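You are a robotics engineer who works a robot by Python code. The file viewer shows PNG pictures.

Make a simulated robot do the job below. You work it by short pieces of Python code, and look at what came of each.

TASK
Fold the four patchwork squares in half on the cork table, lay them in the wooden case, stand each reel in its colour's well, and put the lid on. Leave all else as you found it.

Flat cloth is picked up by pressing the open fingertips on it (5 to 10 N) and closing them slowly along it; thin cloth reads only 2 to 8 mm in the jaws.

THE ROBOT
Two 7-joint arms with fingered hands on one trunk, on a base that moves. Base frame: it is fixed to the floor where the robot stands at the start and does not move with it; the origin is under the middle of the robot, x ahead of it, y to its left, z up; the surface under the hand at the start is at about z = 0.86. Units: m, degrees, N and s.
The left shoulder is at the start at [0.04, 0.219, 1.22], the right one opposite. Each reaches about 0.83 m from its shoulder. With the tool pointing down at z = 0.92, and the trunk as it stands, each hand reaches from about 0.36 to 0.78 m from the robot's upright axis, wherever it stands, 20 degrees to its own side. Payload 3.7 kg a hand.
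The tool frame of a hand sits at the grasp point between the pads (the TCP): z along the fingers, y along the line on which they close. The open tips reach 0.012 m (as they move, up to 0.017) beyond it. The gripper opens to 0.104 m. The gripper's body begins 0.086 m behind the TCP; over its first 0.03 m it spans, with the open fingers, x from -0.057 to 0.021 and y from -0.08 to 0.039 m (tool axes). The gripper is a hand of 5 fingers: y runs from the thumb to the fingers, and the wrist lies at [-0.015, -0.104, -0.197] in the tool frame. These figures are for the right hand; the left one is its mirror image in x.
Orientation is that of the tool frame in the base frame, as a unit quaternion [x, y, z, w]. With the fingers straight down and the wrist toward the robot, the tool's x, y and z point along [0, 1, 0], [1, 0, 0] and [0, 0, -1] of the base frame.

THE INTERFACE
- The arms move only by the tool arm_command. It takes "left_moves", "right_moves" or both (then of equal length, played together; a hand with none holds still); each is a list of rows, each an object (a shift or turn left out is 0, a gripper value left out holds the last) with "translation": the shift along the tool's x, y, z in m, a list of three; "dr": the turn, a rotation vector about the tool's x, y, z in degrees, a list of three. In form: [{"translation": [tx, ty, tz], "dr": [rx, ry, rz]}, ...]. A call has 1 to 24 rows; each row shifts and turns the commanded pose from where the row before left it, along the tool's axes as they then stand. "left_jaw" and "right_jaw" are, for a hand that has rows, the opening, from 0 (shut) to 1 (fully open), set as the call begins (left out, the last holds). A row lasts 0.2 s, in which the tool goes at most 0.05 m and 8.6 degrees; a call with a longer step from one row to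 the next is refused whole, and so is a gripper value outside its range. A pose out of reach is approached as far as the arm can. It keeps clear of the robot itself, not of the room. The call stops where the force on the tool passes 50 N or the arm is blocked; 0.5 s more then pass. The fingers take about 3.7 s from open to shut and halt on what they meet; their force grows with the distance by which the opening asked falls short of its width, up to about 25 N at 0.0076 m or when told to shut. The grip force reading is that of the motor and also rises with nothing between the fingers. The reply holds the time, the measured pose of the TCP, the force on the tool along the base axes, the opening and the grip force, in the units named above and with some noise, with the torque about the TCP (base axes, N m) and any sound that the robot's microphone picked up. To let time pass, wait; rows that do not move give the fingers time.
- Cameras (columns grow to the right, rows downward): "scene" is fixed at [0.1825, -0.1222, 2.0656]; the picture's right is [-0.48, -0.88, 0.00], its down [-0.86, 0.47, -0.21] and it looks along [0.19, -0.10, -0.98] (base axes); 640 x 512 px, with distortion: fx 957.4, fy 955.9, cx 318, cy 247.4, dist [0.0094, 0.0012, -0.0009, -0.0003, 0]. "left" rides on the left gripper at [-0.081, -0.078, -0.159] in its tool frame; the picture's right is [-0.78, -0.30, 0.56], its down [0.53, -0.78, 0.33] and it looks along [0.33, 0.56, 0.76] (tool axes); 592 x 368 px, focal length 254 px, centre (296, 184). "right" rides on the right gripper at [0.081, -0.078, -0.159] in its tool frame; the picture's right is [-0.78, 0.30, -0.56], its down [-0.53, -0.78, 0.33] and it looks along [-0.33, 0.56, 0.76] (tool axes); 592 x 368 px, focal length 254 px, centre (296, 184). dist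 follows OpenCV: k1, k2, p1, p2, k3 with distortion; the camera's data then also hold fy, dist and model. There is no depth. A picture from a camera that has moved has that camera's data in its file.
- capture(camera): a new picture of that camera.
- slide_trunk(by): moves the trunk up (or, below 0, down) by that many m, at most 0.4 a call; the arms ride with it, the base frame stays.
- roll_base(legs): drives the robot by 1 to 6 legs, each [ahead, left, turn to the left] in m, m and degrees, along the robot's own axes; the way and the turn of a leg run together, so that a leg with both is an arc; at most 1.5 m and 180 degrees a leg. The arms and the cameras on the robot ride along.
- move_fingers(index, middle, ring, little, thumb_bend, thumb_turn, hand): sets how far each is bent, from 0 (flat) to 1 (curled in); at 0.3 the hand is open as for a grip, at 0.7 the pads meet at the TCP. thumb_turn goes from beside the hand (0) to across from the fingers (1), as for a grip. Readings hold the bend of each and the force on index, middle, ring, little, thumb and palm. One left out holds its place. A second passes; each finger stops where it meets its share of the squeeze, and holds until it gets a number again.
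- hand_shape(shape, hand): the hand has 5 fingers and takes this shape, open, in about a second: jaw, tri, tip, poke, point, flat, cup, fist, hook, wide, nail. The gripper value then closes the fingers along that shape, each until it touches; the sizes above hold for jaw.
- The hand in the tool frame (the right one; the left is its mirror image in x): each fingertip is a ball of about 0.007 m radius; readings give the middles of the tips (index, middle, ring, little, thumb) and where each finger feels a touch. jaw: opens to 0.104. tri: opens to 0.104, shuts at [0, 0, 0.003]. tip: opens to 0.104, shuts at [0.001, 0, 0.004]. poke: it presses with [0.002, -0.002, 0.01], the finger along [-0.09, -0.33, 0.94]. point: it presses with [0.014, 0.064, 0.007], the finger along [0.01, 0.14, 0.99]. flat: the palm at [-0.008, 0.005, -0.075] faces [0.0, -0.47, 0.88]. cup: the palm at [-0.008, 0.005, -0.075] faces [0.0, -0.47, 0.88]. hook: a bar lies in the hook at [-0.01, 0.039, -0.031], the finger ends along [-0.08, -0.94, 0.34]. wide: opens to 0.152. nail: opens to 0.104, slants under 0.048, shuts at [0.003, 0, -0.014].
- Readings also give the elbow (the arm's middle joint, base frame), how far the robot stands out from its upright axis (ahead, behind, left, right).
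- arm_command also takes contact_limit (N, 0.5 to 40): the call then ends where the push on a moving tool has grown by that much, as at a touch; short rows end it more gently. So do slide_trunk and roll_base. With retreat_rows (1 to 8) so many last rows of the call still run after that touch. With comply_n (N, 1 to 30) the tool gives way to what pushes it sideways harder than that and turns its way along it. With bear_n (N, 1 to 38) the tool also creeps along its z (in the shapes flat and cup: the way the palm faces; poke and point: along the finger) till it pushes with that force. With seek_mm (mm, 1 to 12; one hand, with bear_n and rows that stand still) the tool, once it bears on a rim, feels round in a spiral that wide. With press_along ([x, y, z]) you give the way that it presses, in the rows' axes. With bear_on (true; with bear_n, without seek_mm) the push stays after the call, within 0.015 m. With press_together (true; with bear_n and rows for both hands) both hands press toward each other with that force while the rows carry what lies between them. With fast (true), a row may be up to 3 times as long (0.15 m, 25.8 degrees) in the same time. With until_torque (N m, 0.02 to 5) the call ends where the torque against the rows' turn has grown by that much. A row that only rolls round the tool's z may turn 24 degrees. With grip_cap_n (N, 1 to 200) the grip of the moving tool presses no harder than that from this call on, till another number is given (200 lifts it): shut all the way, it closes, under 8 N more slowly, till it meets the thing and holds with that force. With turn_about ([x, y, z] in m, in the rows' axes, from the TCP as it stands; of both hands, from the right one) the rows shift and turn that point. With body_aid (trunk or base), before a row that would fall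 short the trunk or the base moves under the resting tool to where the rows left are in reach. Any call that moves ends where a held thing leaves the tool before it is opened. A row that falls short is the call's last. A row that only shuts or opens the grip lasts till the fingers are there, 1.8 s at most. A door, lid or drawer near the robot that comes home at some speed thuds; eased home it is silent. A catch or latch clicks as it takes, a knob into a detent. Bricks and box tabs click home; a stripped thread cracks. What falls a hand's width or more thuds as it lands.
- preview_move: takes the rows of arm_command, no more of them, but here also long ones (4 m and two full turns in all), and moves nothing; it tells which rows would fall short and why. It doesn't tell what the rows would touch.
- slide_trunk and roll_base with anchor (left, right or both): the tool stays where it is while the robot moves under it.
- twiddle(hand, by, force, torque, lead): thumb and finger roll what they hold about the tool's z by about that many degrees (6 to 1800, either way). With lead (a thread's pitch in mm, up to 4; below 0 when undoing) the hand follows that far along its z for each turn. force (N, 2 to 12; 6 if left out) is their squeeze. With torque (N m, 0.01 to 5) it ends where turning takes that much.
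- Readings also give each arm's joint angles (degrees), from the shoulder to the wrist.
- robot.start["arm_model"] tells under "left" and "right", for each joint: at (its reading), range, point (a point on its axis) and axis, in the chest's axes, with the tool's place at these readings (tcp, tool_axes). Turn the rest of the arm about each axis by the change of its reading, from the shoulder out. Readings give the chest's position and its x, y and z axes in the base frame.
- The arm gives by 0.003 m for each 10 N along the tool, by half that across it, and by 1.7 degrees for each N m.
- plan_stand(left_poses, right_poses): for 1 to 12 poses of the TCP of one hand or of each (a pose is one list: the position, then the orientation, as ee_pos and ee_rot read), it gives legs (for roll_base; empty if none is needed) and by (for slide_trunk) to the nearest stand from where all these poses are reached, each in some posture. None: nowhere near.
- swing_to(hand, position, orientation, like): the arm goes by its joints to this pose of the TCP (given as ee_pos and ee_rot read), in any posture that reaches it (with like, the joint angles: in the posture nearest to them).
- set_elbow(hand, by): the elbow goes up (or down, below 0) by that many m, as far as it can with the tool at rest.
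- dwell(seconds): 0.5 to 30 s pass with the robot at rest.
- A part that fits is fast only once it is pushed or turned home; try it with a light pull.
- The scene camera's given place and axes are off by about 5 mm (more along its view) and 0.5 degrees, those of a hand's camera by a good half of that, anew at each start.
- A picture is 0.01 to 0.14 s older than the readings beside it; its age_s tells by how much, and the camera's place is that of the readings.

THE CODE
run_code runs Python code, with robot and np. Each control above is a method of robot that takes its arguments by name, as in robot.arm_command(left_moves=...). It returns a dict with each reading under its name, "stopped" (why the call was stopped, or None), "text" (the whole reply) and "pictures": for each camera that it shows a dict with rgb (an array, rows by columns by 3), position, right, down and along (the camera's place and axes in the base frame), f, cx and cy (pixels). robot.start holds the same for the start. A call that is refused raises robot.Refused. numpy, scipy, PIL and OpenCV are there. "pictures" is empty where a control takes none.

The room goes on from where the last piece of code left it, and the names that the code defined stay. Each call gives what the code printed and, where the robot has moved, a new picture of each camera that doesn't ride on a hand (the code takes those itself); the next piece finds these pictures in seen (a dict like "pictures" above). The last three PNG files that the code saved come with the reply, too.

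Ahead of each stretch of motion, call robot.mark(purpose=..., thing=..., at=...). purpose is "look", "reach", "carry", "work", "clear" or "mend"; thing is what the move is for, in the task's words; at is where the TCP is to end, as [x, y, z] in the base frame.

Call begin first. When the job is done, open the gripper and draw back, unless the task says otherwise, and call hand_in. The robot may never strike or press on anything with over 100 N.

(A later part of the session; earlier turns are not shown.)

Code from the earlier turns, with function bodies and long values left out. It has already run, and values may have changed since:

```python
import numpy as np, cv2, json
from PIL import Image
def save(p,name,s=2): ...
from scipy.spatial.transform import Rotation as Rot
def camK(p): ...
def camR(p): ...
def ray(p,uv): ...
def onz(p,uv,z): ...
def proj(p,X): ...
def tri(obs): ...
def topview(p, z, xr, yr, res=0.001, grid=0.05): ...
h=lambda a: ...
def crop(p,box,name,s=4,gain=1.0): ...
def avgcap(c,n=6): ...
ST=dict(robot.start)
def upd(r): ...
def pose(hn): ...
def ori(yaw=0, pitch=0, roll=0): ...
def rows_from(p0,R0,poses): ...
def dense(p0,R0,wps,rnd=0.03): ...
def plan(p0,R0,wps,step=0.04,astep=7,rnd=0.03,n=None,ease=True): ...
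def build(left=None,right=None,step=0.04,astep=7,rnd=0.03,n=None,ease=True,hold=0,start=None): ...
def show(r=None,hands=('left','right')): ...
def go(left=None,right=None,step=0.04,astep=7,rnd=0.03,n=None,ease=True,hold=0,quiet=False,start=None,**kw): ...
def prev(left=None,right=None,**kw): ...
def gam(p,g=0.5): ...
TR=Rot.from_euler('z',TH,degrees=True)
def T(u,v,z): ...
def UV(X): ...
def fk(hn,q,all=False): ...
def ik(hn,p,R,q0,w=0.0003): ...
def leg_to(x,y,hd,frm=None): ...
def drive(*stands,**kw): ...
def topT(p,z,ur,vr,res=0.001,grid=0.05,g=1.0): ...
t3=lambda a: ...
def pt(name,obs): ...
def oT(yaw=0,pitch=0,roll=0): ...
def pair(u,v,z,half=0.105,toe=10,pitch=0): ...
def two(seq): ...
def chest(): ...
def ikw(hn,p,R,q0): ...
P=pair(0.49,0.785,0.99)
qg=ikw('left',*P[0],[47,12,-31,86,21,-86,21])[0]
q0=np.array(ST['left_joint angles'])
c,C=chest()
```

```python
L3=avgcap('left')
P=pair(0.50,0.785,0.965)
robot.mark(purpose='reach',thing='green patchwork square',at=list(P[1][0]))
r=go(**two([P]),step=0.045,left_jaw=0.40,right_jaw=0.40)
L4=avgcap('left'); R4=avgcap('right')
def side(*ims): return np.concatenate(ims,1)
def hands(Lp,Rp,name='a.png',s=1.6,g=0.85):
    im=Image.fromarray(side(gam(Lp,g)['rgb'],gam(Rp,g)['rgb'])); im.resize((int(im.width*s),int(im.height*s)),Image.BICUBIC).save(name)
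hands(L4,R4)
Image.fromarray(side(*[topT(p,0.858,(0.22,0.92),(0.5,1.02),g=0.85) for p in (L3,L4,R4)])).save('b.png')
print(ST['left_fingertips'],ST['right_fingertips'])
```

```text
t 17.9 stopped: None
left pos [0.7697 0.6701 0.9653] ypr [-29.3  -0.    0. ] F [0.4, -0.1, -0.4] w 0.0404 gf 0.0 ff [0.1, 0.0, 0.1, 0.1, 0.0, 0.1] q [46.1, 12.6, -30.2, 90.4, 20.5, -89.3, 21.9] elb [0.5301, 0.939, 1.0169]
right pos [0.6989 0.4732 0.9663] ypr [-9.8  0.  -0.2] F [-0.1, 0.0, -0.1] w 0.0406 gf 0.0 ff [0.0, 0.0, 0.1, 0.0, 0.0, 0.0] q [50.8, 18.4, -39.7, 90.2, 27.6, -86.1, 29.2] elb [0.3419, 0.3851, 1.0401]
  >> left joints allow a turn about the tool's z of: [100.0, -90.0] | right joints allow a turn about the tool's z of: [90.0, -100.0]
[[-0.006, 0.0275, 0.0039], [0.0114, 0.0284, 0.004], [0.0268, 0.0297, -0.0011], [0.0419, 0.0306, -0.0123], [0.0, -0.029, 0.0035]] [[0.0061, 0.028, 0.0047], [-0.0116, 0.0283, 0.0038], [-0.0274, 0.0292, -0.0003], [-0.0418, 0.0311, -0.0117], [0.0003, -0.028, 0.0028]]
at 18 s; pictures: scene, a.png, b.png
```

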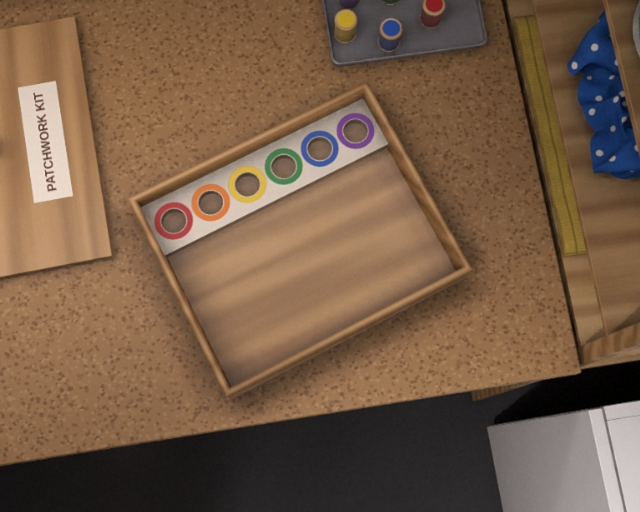

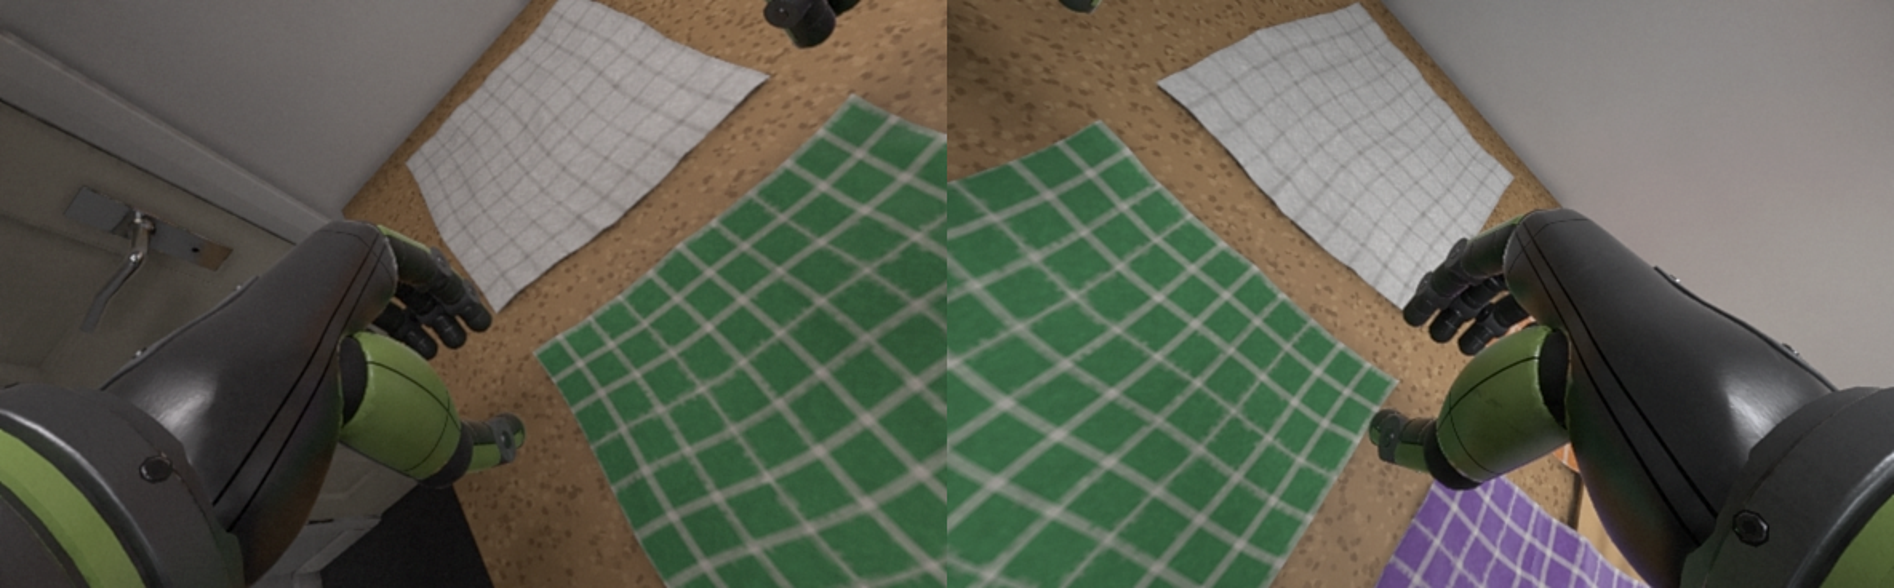

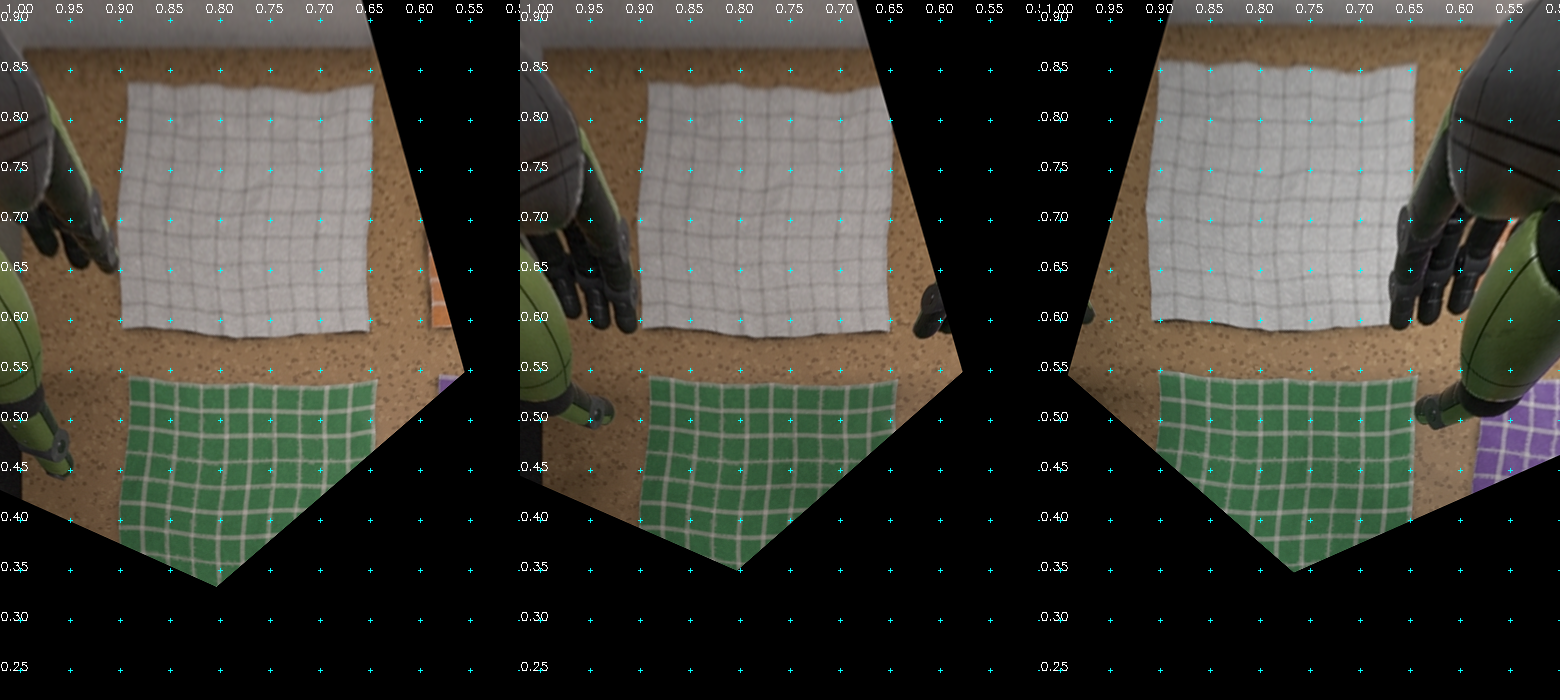

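```python
Z=lambda n:[{'translation':[0,0,0]}]*n
robot.mark(purpose='reach',thing='green patchwork square',at=list(T(0.512,0.87,0.87)))
r=go(left=[(T(0.511,0.869,0.90),oT(-10)),(T(0.511,0.869,0.879),oT(-10))],right=[(T(0.514,0.666,0.90),oT(10)),(T(0.514,0.666,0.879),oT(10))],step=0.025)
r=upd(robot.arm_command(left_moves=Z(7),right_moves=Z(7),bear_n=7)); show(r)
print(r['text'])
L5=avgcap('left'); R5=avgcap('right'); hands(L5,R5)
```

```text
t 19.4 stopped: None
left pos [0.7717 0.6472 0.8786] ypr [-29.8  -0.2  -0. ] F [0.5, 0.3, -0.3] w 0.0404 gf 0.1 ff [0.1, 0.1, 0.0, 0.1, 0.1, 0.0] q [42.1, 11.9, -37.0, 80.8, 18.3, -74.9, 24.7] elb [0.5152, 0.9392, 0.9999]
right pos [0.707  0.456  0.8792] ypr [-9.2 -0.2 -0. ] F [0.1, 0.0, 0.1] w 0.0406 gf 0.1 ff [0.0, 0.0, 0.1, 0.1, 0.1, 0.0] q [44.4, 18.7, -41.1, 81.3, 25.2, -72.2, 25.9] elb [0.3211, 0.3909, 1.0143]
  >> left joints allow a turn about the tool's z of: [80.0, -90.0] | right joints allow a turn about the tool's z of: [100.0, -80.0]
t 20.9 stopped: None
left pos [0.7723 0.6473 0.8685] ypr [-29.8  -0.1  -0.1] F [-0.1, 1.1, 7.5] w 0.0411 gf 0.1 ff [0.0, 0.1, 0.1, 0.0, 4.9, 0.1] q [41.7, 11.6, -37.1, 78.9, 18.0, -72.9, 24.4] elb [0.513, 0.937, 0.9979]
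right pos [0.7078 0.4558 0.8717] ypr [-9.2 -0.   0. ] F [-0.9, -0.4, 8.4] w 0.041 gf 0.1 ff [1.2, 1.0, 0.0, 0.0, 0.6, 0.1] q [44.1, 18.2, -41.2, 79.7, 24.8, -70.6, 25.6] elb [0.3209, 0.393, 1.0121]
  >> left joints allow a turn about the tool's z of: [80.0, -90.0] | right joints allow a turn about the tool's z of: [100.0, -80.0]
clock: 20.9
left_ee_pos: [0.7723, 0.6473, 0.8685]
left_ee_rot: [0.865, 0.501, -0.001, 0.0]
left_contact_force: [-0.1, 1.1, 7.5]
left_mean force: [0.42, 0.42, 2.48]
left_ft_torque: [0.02, 0.19, -0.04]
left_gripper_width: 0.0411
left_gripper_force: 0.1
left_shape: jaw
left_bend: [0.54, 0.54, 0.54, 0.54, 0.54, 1.0]
left_finger forces: [0.0, 0.1, 0.1, 0.0, 4.9, 0.1]
left_fingertips: [[-0.006, 0.0275, 0.0039], [0.0114, 0.0284, 0.004], [0.0268, 0.0297, -0.0011], [0.0419, 0.0306, -0.0123], [0.0, -0.029, 0.0035]]
left_touch: [-, -, -, -, [-0.0036, -0.0331, 0.0119]]
left_joint angles: [41.7, 11.6, -37.1, 78.9, 18.0, -72.9, 24.4]
left_elbow: [0.513, 0.937, 0.9979]
right_ee_pos: [0.7078, 0.4558, 0.8717]
right_ee_rot: [0.762, 0.648, 0.0, 0.0]
right_contact_force: [-0.9, -0.4, 8.4]
right_mean force: [-0.01, -0.29, 3.67]
right_ft_torque: [0.05, 0.14, 0.0]
right_gripper_width: 0.041
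right_gripper_force: 0.1
right_shape: jaw
right_bend: [0.54, 0.54, 0.54, 0.54, 0.55, 1.0]
right_finger forces: [1.2, 1.0, 0.0, 0.0, 0.6, 0.1]
right_fingertips: [[0.0061, 0.028, 0.0047], [-0.0116, 0.0283, 0.0038], [-0.0274, 0.0292, -0.0003], [-0.0418, 0.0311, -0.0117], [0.0002, -0.0287, 0.0023]]
right_touch: [[0.0098, 0.0288, 0.0122], [-0.0067, 0.0261, 0.0117], -, -, [0.0028, -0.0313, 0.0118]]
right_joint angles: [44.1, 18.2, -41.2, 79.7, 24.8, -70.6, 25.6]
right_elbow: [0.3209, 0.393, 1.0121]
left joints allow a turn about the tool's z of: [80.0, -90.0]
right joints allow a turn about the tool's z of: [100.0, -80.0]
trunk travel left (down, up): [-0.457, 0.014]
robot x, y, heading: [0.1746, 0.769, -19.8]
stands out: [0.67, 0.3, 0.35, 0.38]
chest position: [0.1775, 0.7694, 1.2209]
chest axes: [[0.9415, -0.3371, -0.001], [0.3371, 0.9415, 0.0001], [0.0009, -0.0004, 1.0]]
at 21 s; pictures: scene, a.png
```

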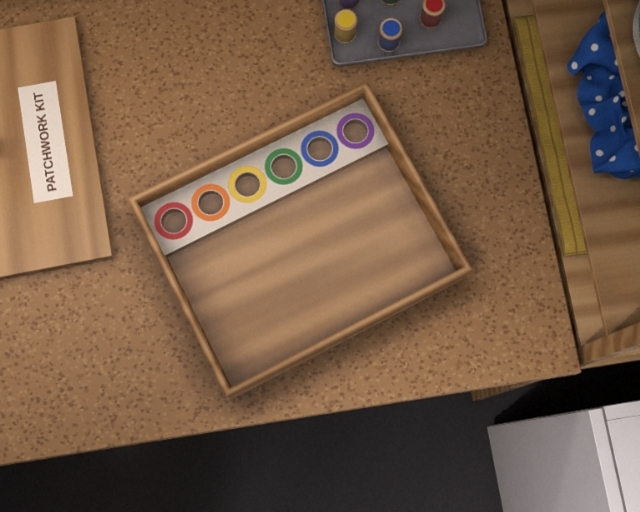

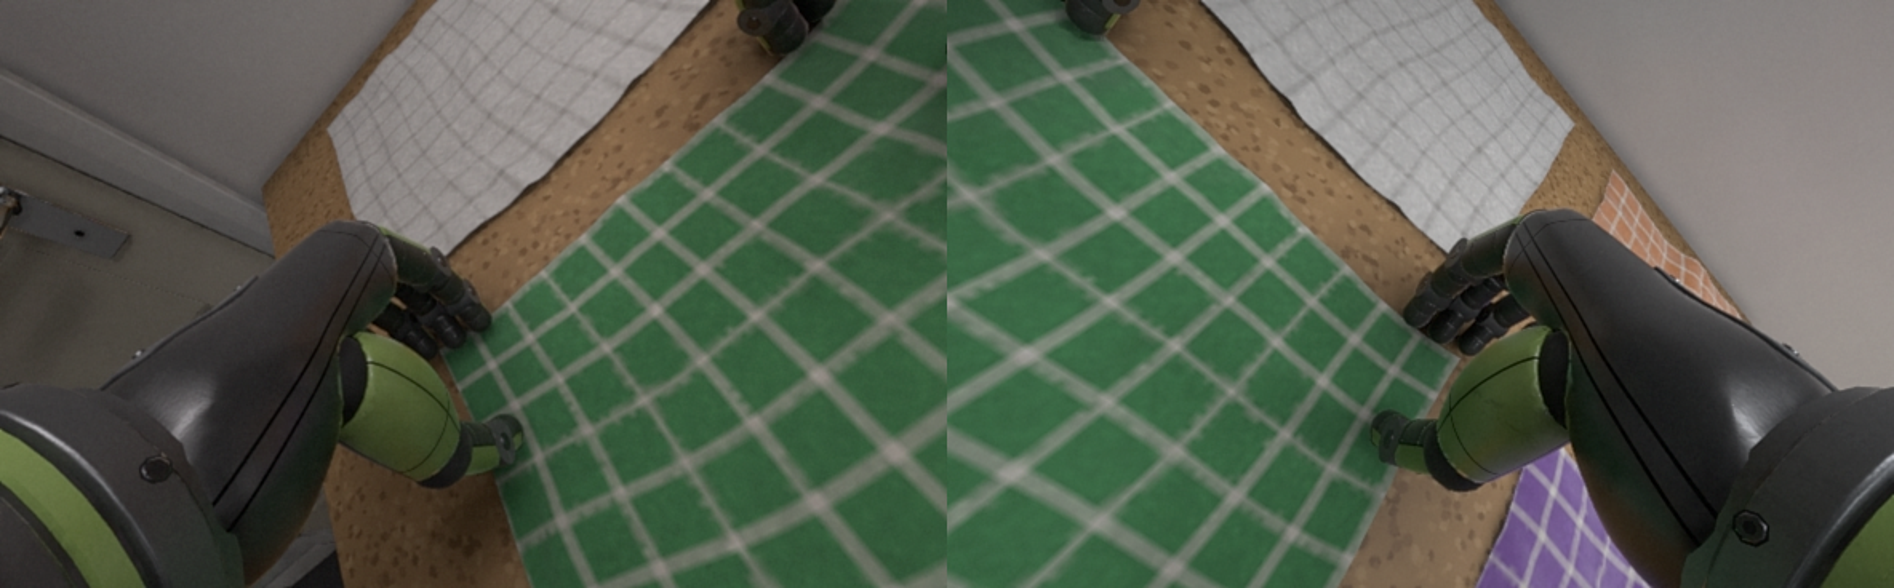

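```python
robot.mark(purpose='work',thing='green patchwork square',at=list(T(0.512,0.87,0.87)))
r=upd(robot.arm_command(left_moves=Z(9),right_moves=Z(9),bear_n=7,left_jaw=0,right_jaw=0)); show(r)
for k in('left','right'): print(ST[k+'_fingertips'],ST.get(k+'_touch'),ST[k+'_bend'])
L6=avgcap('left'); R6=avgcap('right'); hands(L6,R6)
def zoom2(Lp,Rp,name='b.png',s=4,g=0.75,box=(200,130,400,330)):
    a=gam(Lp,g)['rgb'][box[1]:box[3],box[0]:box[2]]; b=gam(Rp,g)['rgb'][box[1]:box[3],592-box[2]:592-box[0]]
    im=Image.fromarray(side(a,b)); im.resize((im.width*s,im.height*s),Image.BICUBIC).save(name)
zoom2(L6,R6)
```

```text
t 25.4 stopped: None
left pos [0.7723 0.6469 0.8696] ypr [-29.9   0.3  -0. ] F [-1.1, 0.8, 5.7] w 0.0 gf 24.6 ff [0.1, 0.0, 0.0, 0.0, 0.1, 0.0] q [41.7, 11.6, -37.1, 79.0, 17.9, -72.9, 24.4] elb [0.5122, 0.9379, 0.9979]
right pos [0.7068 0.4563 0.8707] ypr [-9.2 -0.1  0.1] F [-2.4, 0.4, 7.4] w 0.0 gf 25.1 ff [0.0, 0.0, 0.0, 0.0, 0.9, 0.0] q [44.0, 18.2, -41.3, 79.7, 24.9, -70.6, 25.5] elb [0.3209, 0.393, 1.0121]
  >> left joints allow a turn about the tool's z of: [80.0, -90.0] | right joints allow a turn about the tool's z of: [100.0, -80.0]
[[-0.0056, 0.0064, 0.0051], [0.0089, 0.0006, 0.005], [0.0269, -0.0001, 0.001], [0.042, 0.0019, -0.0115], [-0.0007, -0.0043, 0.0045]] [None, None, None, None, [-0.0036, -0.0331, 0.0119]] [0.68, 0.71, 0.72, 0.72, 0.7, 1.0]
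[[0.0061, -0.0008, 0.0031], [-0.0109, -0.005, 0.002], [-0.0268, -0.0001, 0.0008], [-0.0418, 0.0023, -0.0119], [0.0012, -0.0121, 0.0022]] [None, None, None, None, [0.0039, -0.0161, 0.0111]] [0.71, 0.73, 0.72, 0.72, 0.64, 1.0]
at 25 s; pictures: scene, a.png, b.png
```

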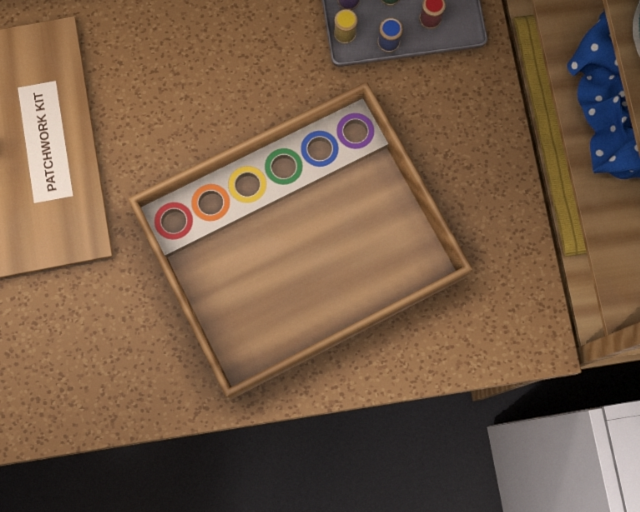

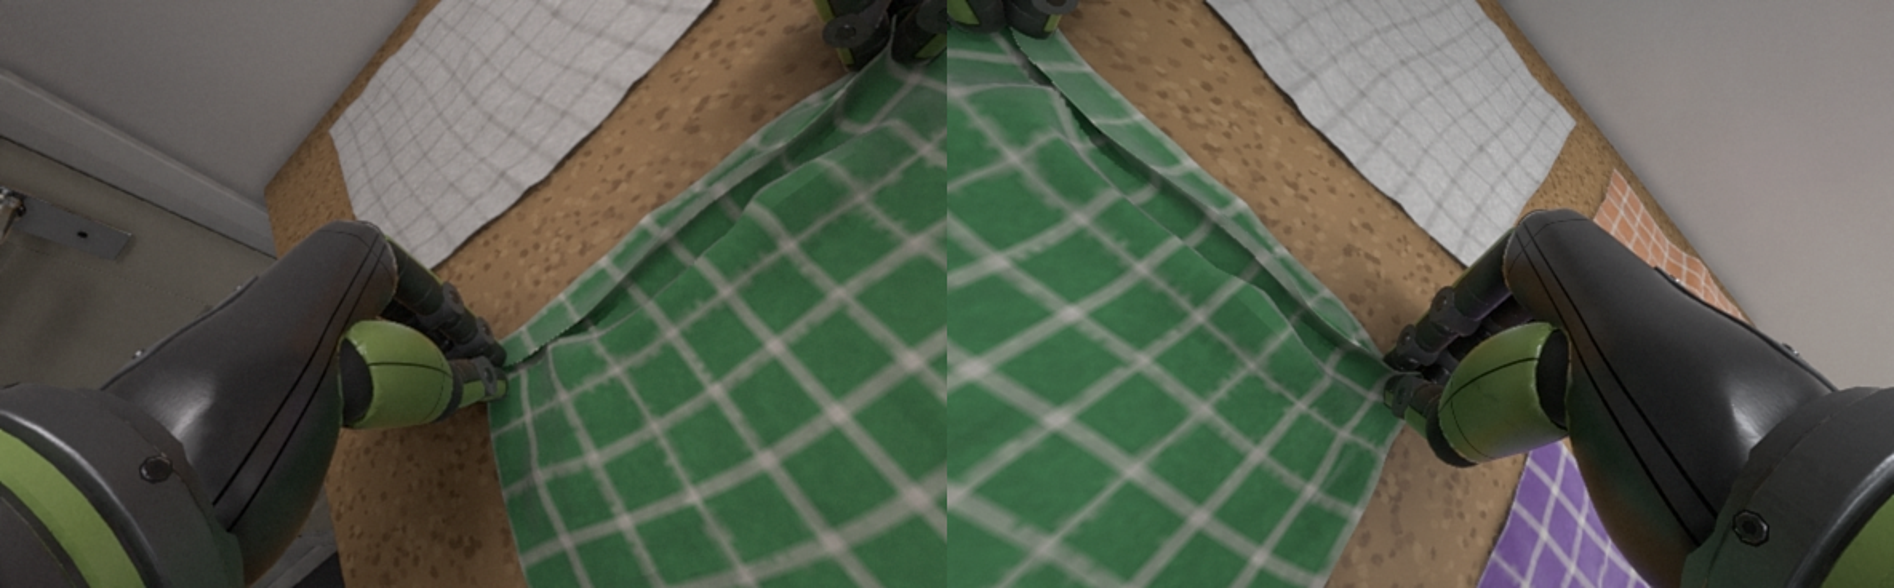

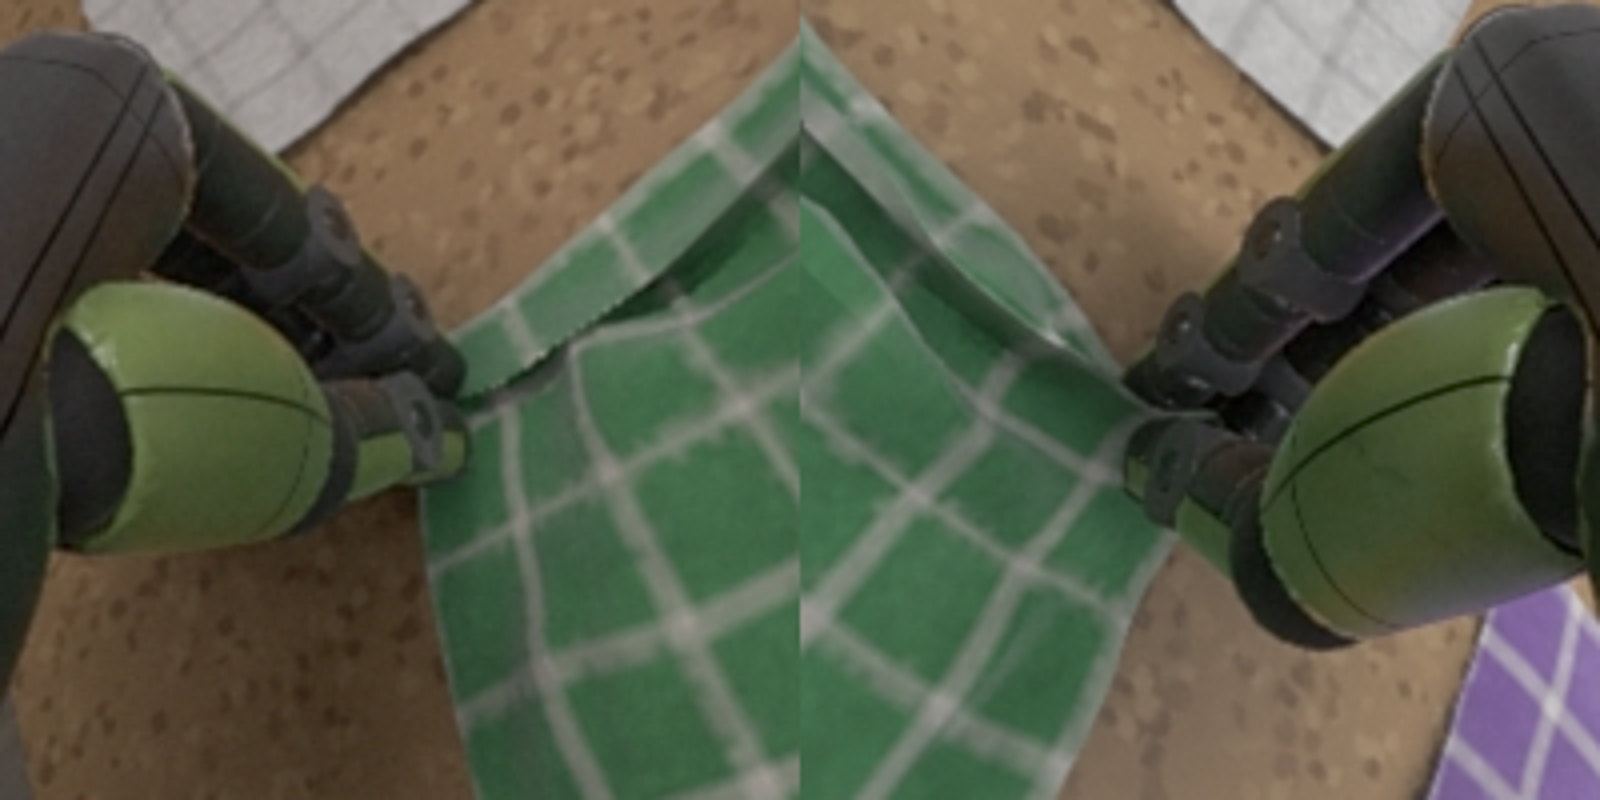

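```python
def pr(uL,vL,uR,vR,z,toe=10,pitch=0,dzr=0.002):
    Rl=TR*Rot.from_euler('y',-pitch,degrees=True)*ori(-toe); Rr=TR*Rot.from_euler('y',-pitch,degrees=True)*ori(toe)
    return (T(uL,vL,z),Rl),(T(uR,vR,z+dzr),Rr)
robot.mark(purpose='work',thing='green patchwork square',at=list(T(0.33,0.875,0.88)))
seq=[pr(0.503,0.870,0.506,0.666,0.895),pr(0.47,0.872,0.472,0.667,0.930,pitch=5),pr(0.425,0.874,0.425,0.668,0.945,pitch=10)]
r=go(**two(seq),step=0.015)
L7=avgcap('left'); R7=avgcap('right'); hands(L7,R7); zoom2(L7,R7)
Image.fromarray(side(*[topT(p,0.858,(0.22,0.72),(0.5,1.02),g=0.85) for p in (L6,L7,R7)])).save('c.png')
```

```text
t 27.8 stopped: None
left pos [0.6933 0.6812 0.9412] ypr [-29.5   9.3   1.9] F [0.4, -0.4, -0.7] w 0.0 gf 24.8 ff [0.0, 0.0, 0.0, 0.0, 0.0, 0.0] q [32.0, 19.0, -36.9, 113.1, 10.2, -86.8, 32.6] elb [0.4831, 0.9901, 0.972]
right pos [0.6245 0.4859 0.9413] ypr [-9.5 10.  -1.5] F [0.1, 0.3, -0.3] w 0.0 gf 24.7 ff [0.1, 0.1, 0.0, 0.0, 0.0, 0.1] q [33.9, 27.1, -39.5, 114.7, 15.9, -82.7, 36.6] elb [0.2579, 0.3661, 0.9909]
  >> left joints allow a turn about the tool's z of: [220.0, -70.0] | right joints allow a turn about the tool's z of: [70.0, -220.0]
at 28 s; pictures: scene, a.png, b.png, c.png
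```

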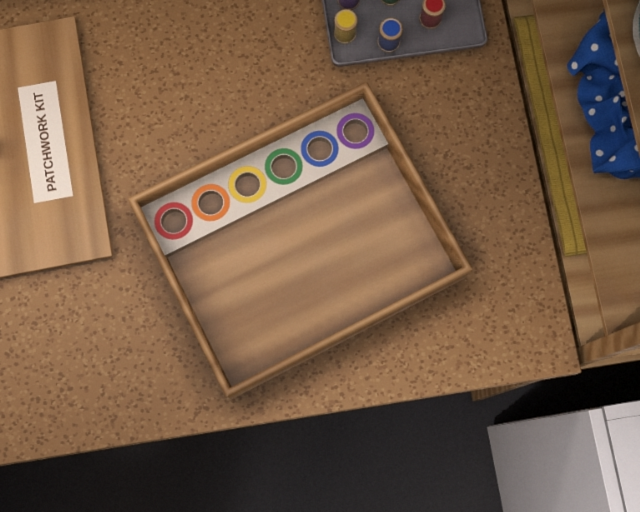

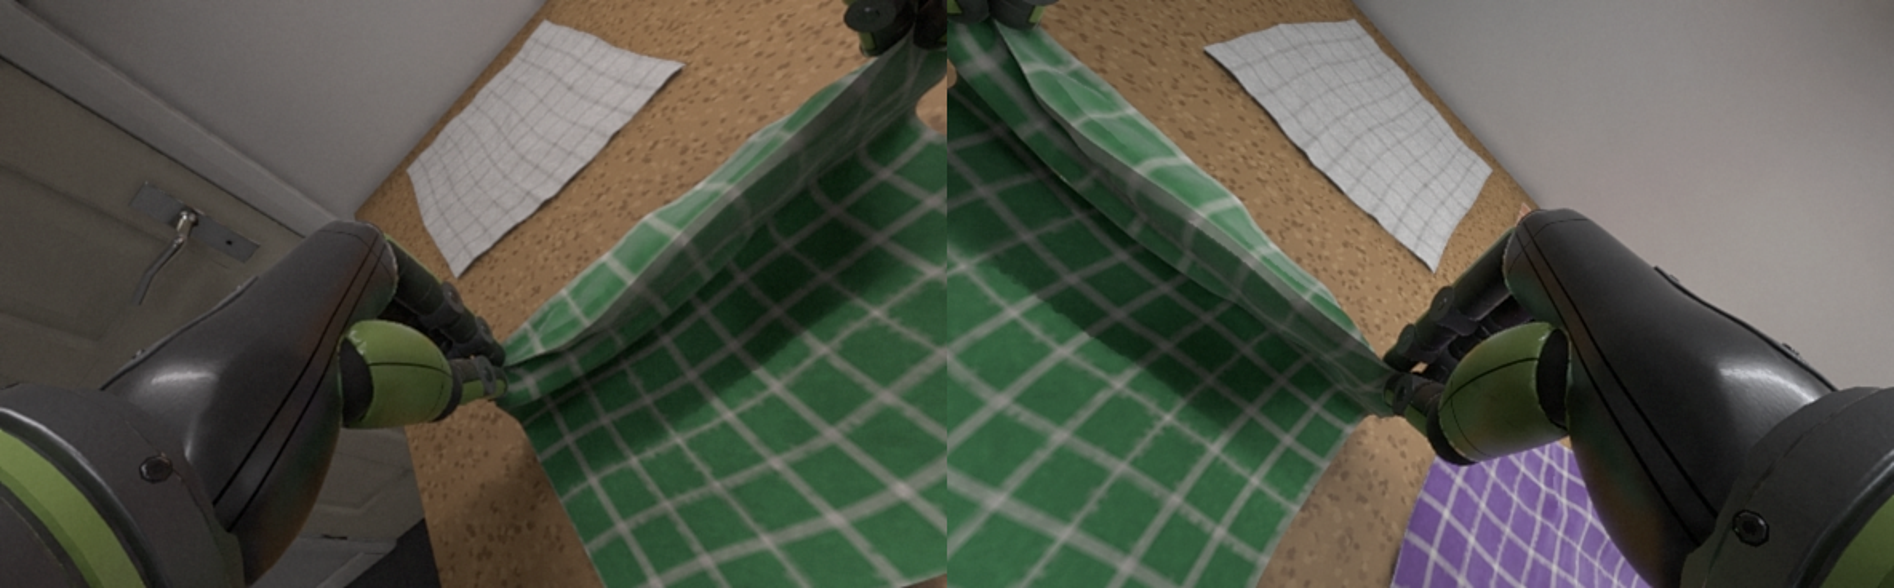

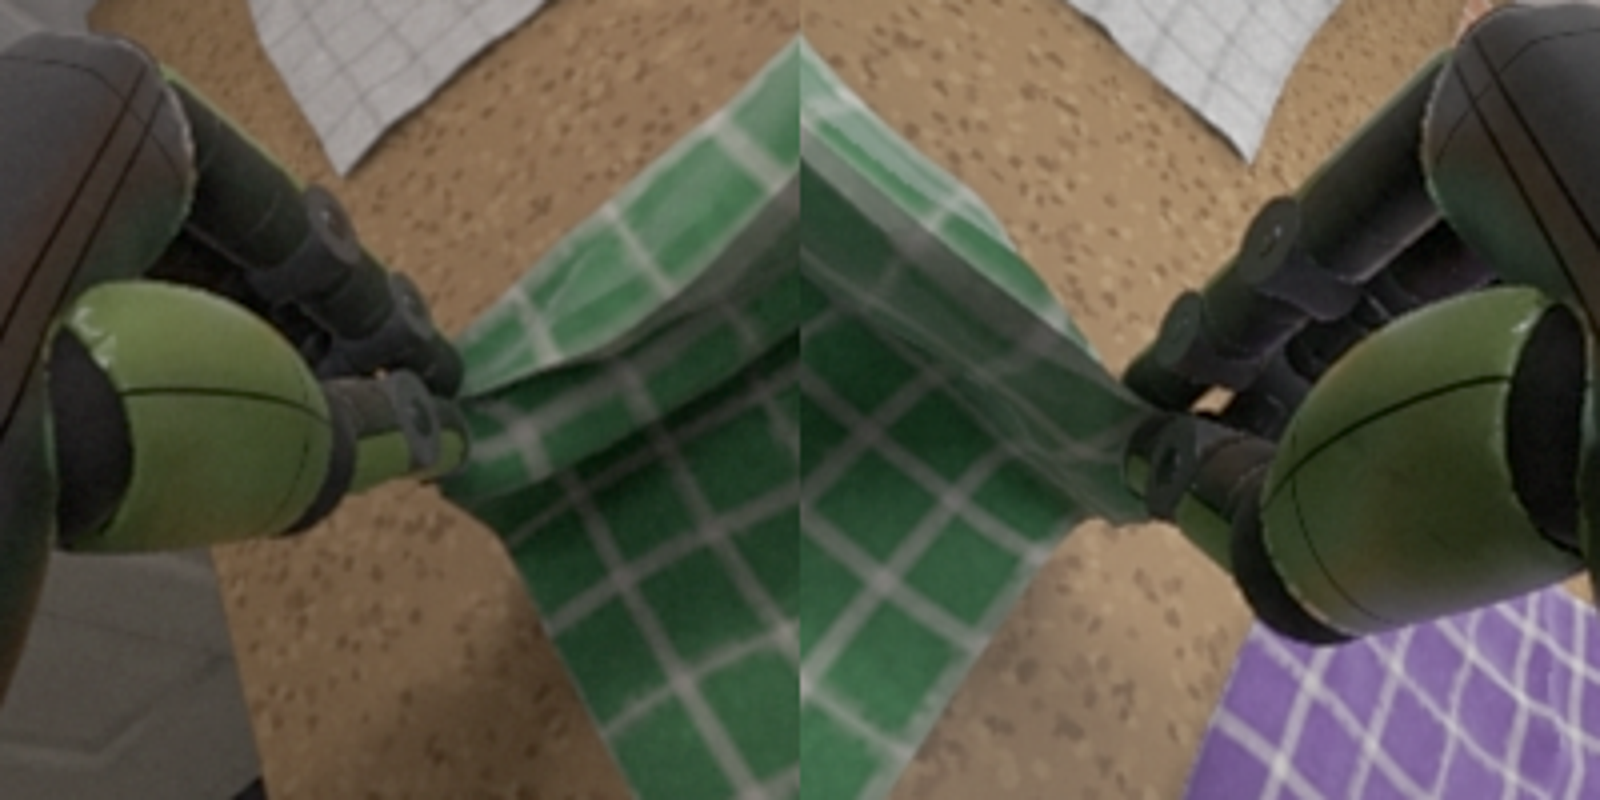

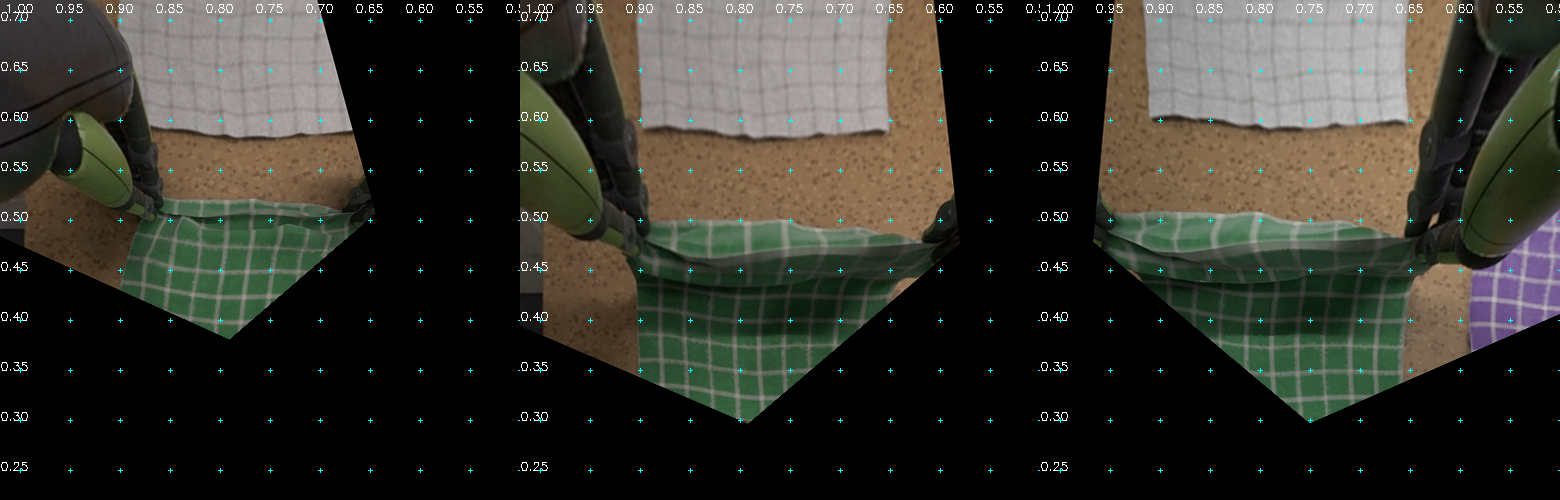

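```python
seq=[pr(0.365,0.877,0.365,0.669,0.925,pitch=18),pr(0.318,0.879,0.318,0.670,0.884,pitch=25)]
rp=prev(**two(seq),step=0.015)
if 'every row' in rp['text']:
    r=go(**two(seq),step=0.015)
    L8=avgcap('left'); R8=avgcap('right'); hands(L8,R8); zoom2(L8,R8)
    Image.fromarray(side(*[topT(p,0.86,(0.2,0.55),(0.6,0.98),res=0.0005,g=0.85) for p in (L8,R8)])).save('c.png')
```

```text
10 rows: every row is in reach
left fingertips at the last pose, as now bent (base frame): [[0.6, 0.713, 0.882], [0.601, 0.729, 0.881], [0.608, 0.744, 0.885], [0.612, 0.759, 0.899], [0.593, 0.723, 0.878]]
right fingertips at the last pose, as now bent (base frame): [[0.526, 0.531, 0.883], [0.519, 0.515, 0.884], [0.52, 0.499, 0.888], [0.514, 0.485, 0.901], [0.515, 0.527, 0.88]]
t 31.0 stopped: None
left pos [0.5945 0.7214 0.8844] ypr [-30.6  24.5   4.5] F [-0.1, -0.7, -0.2] w 0.0 gf 25.4 ff [0.0, 0.0, 0.2, 0.0, 0.0, 0.0] q [4.5, 28.9, -45.5, 130.4, -21.9, -68.7, 46.2] elb [0.3692, 1.0829, 0.9379]
right pos [0.526  0.5246 0.887 ] ypr [-8.5 24.5 -4.9] F [0.2, 0.3, -0.3] w 0.0 gf 24.7 ff [0.1, 0.1, 0.1, 0.0, 0.0, 0.0] q [7.5, 35.0, -47.8, 131.5, -19.7, -68.9, 50.9] elb [0.1278, 0.374, 0.9561]
  >> left joints allow a turn about the tool's z of: [310.0, -70.0] | right joints allow a turn about the tool's z of: [80.0, -310.0]
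at 31 s; pictures: scene, a.png, b.png, c.png
```

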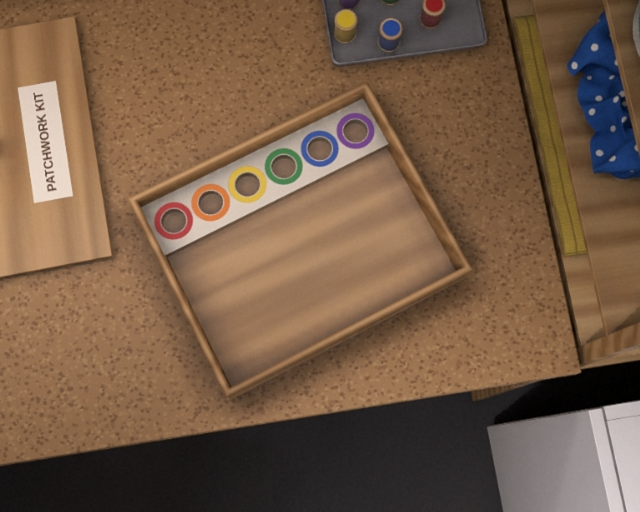

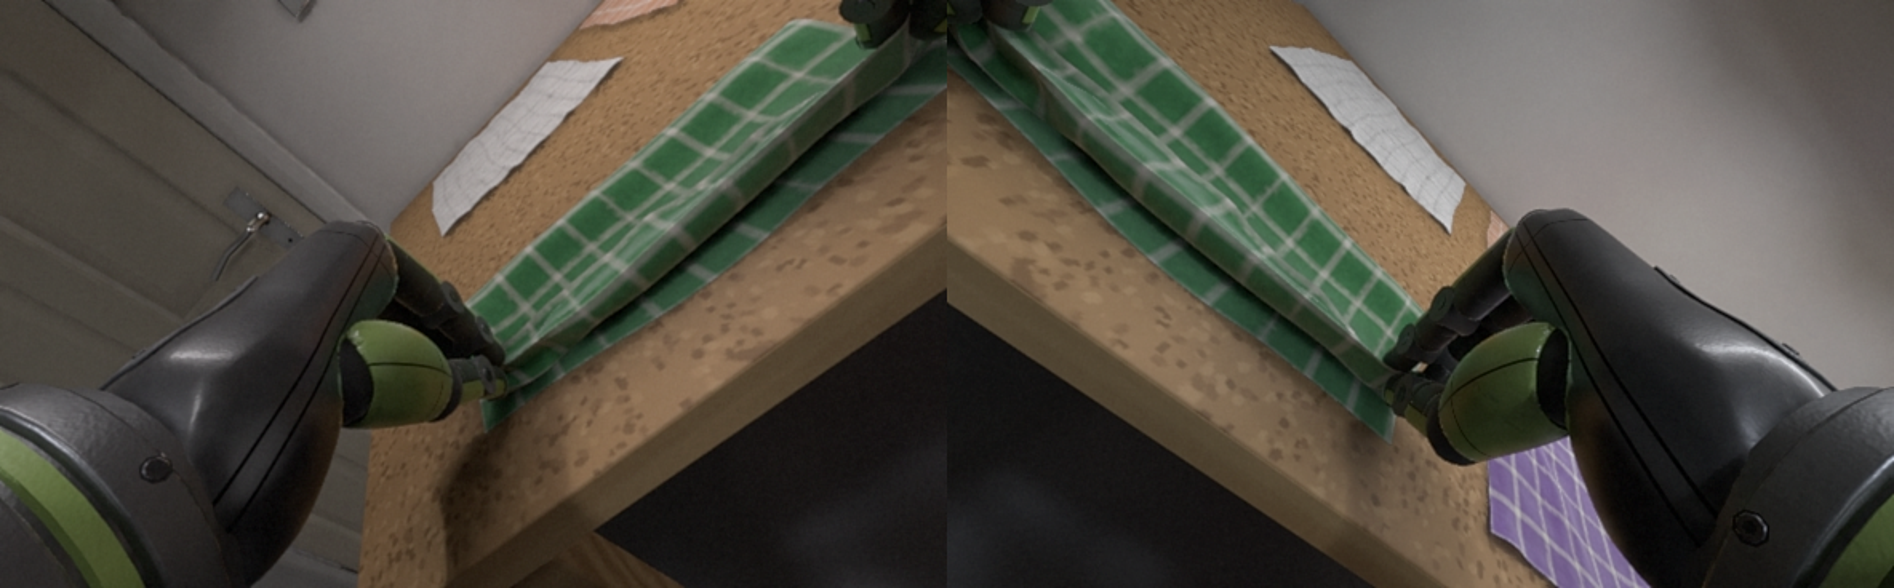

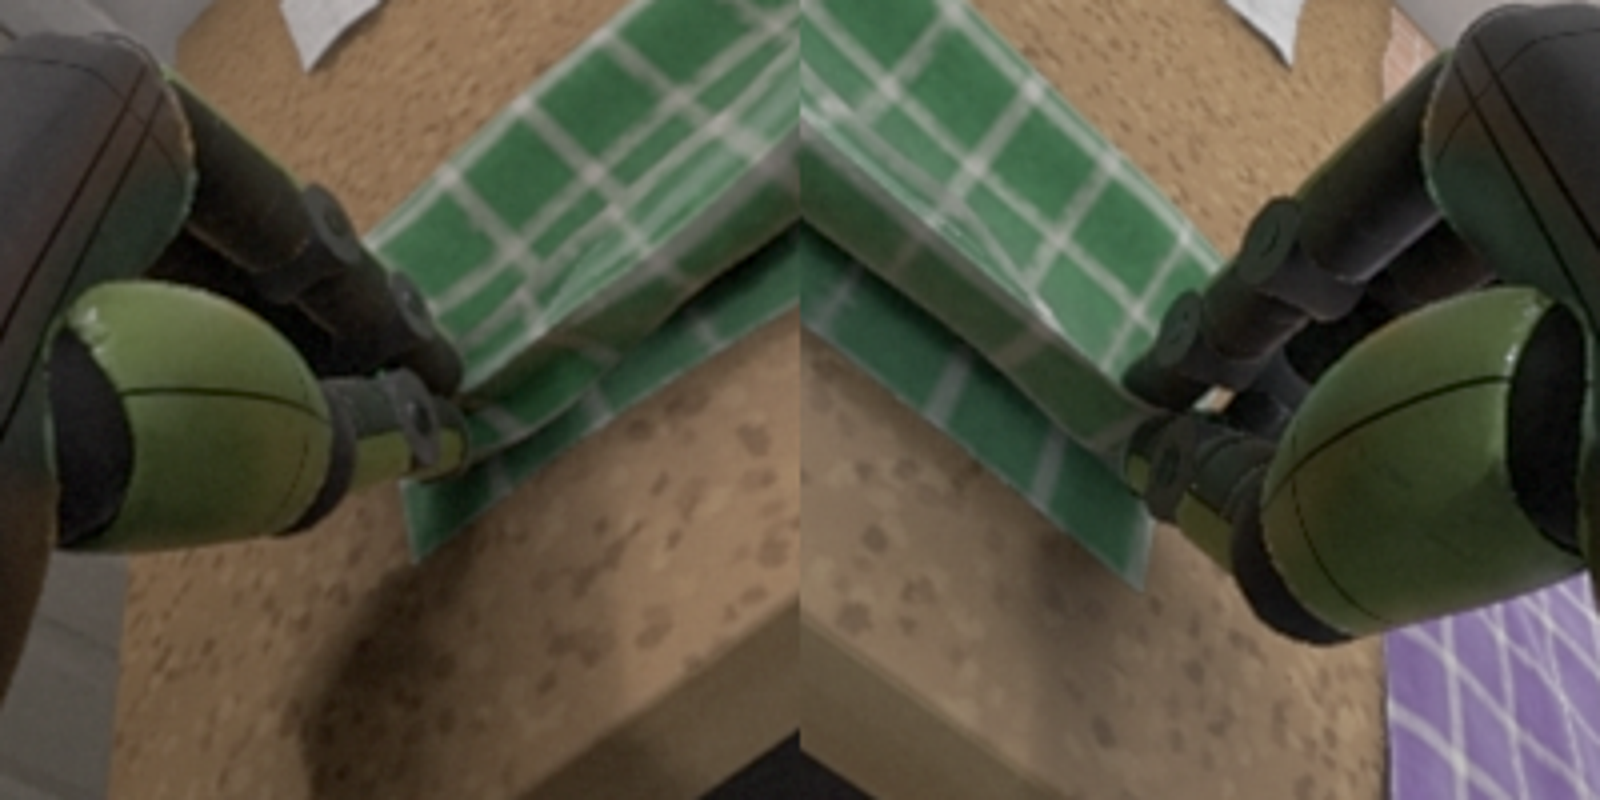

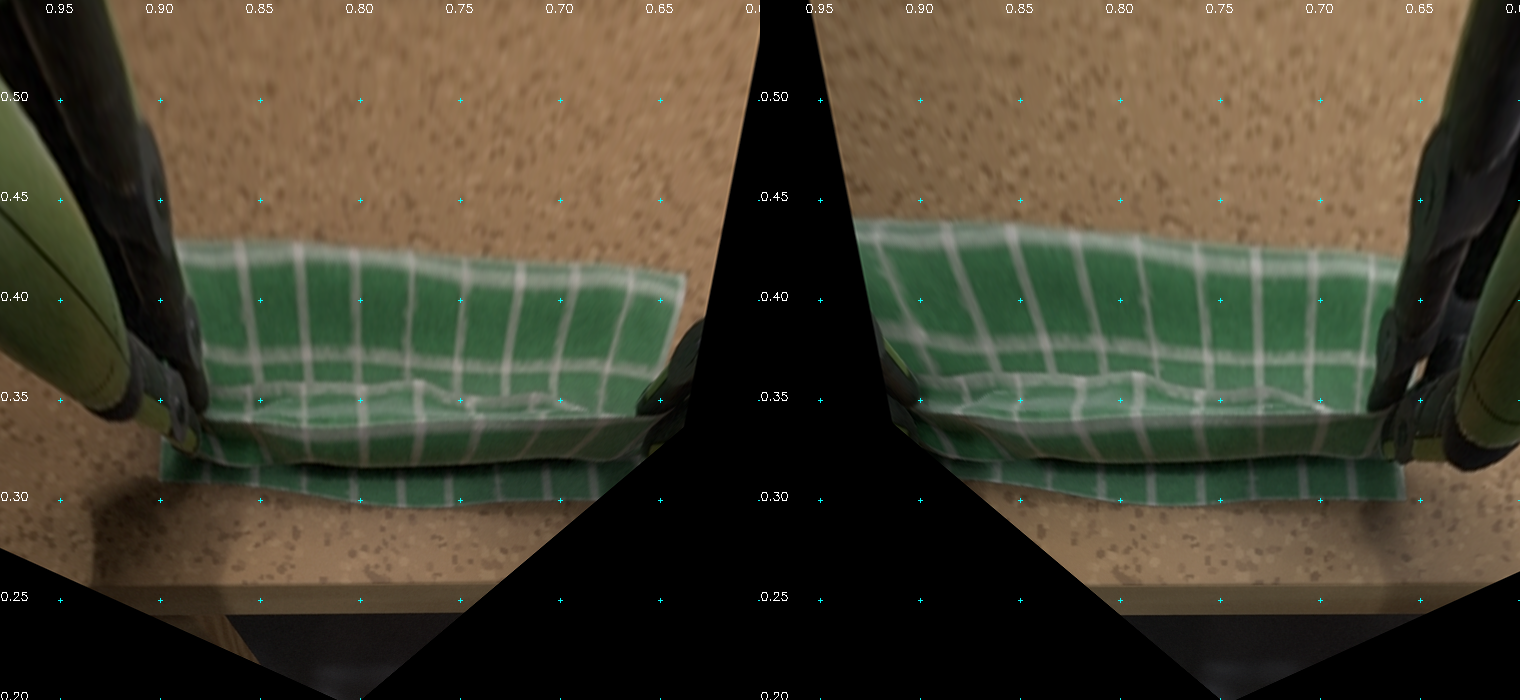

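```python
robot.mark(purpose='clear',thing='green patchwork square',at=list(T(0.36,0.875,0.98)))
seq=[pr(0.316,0.879,0.316,0.670,0.888,pitch=25)]
r=go(**two(seq),n=6,left_jaw=0.4,right_jaw=0.4)
L9=avgcap('left'); R9=avgcap('right'); zoom2(L9,R9)
seq=[pr(0.315,0.879,0.315,0.670,0.92,pitch=20),pr(0.36,0.879,0.36,0.670,0.98,pitch=5)]
r=go(**two(seq),step=0.025)
L10=avgcap('left'); R10=avgcap('right'); hands(L10,R10)
Image.fromarray(side(*[topT(p,0.86,(0.2,0.55),(0.6,0.98),res=0.0005,g=0.85) for p in (L10,R10)])).save('c.png')
```

```text
t 33.4 stopped: None
left pos [0.5922 0.7222 0.8877] ypr [-30.6  24.5   4.5] F [0.2, 0.4, -0.7] w 0.0421 gf 0.1 ff [0.0, 0.0, 0.0, 0.0, 0.1, 0.0] q [4.4, 29.0, -45.5, 131.2, -21.8, -69.3, 46.0] elb [0.3692, 1.084, 0.9379]
right pos [0.5223 0.5251 0.8898] ypr [-8.5 24.5 -4.9] F [-0.1, -0.2, -0.2] w 0.0419 gf 0.0 ff [0.0, 0.0, 0.0, 0.1, 0.1, 0.0] q [7.7, 35.8, -48.3, 132.5, -19.7, -69.6, 51.5] elb [0.1279, 0.3701, 0.958]
  >> left joints allow a turn about the tool's z of: [310.0, -70.0] | right joints allow a turn about the tool's z of: [80.0, -310.0]
t 35.7 stopped: None
left pos [0.6338 0.7068 0.9803] ypr [-29.8   5.2   1. ] F [0.4, 0.2, -0.7] w 0.042 gf 0.2 ff [0.0, 0.0, 0.0, 0.0, 0.1, 0.1] q [31.5, 18.0, -33.6, 126.7, 14.0, -103.8, 32.6] elb [0.4809, 0.9871, 0.968]
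right pos [0.5633 0.5105 0.9814] ypr [-9.7  5.1 -0.3] F [0.1, 0.0, -0.3] w 0.0417 gf 0.1 ff [0.0, 0.0, 0.0, 0.0, 0.1, 0.1] q [34.1, 26.0, -35.7, 127.9, 21.1, -100.5, 38.4] elb [0.262, 0.37, 0.9888]
  >> left joints allow a turn about the tool's z of: [230.0, -30.0] | right joints allow a turn about the tool's z of: [20.0, -230.0]
at 36 s; pictures: scene, b.png, a.png, c.png
```

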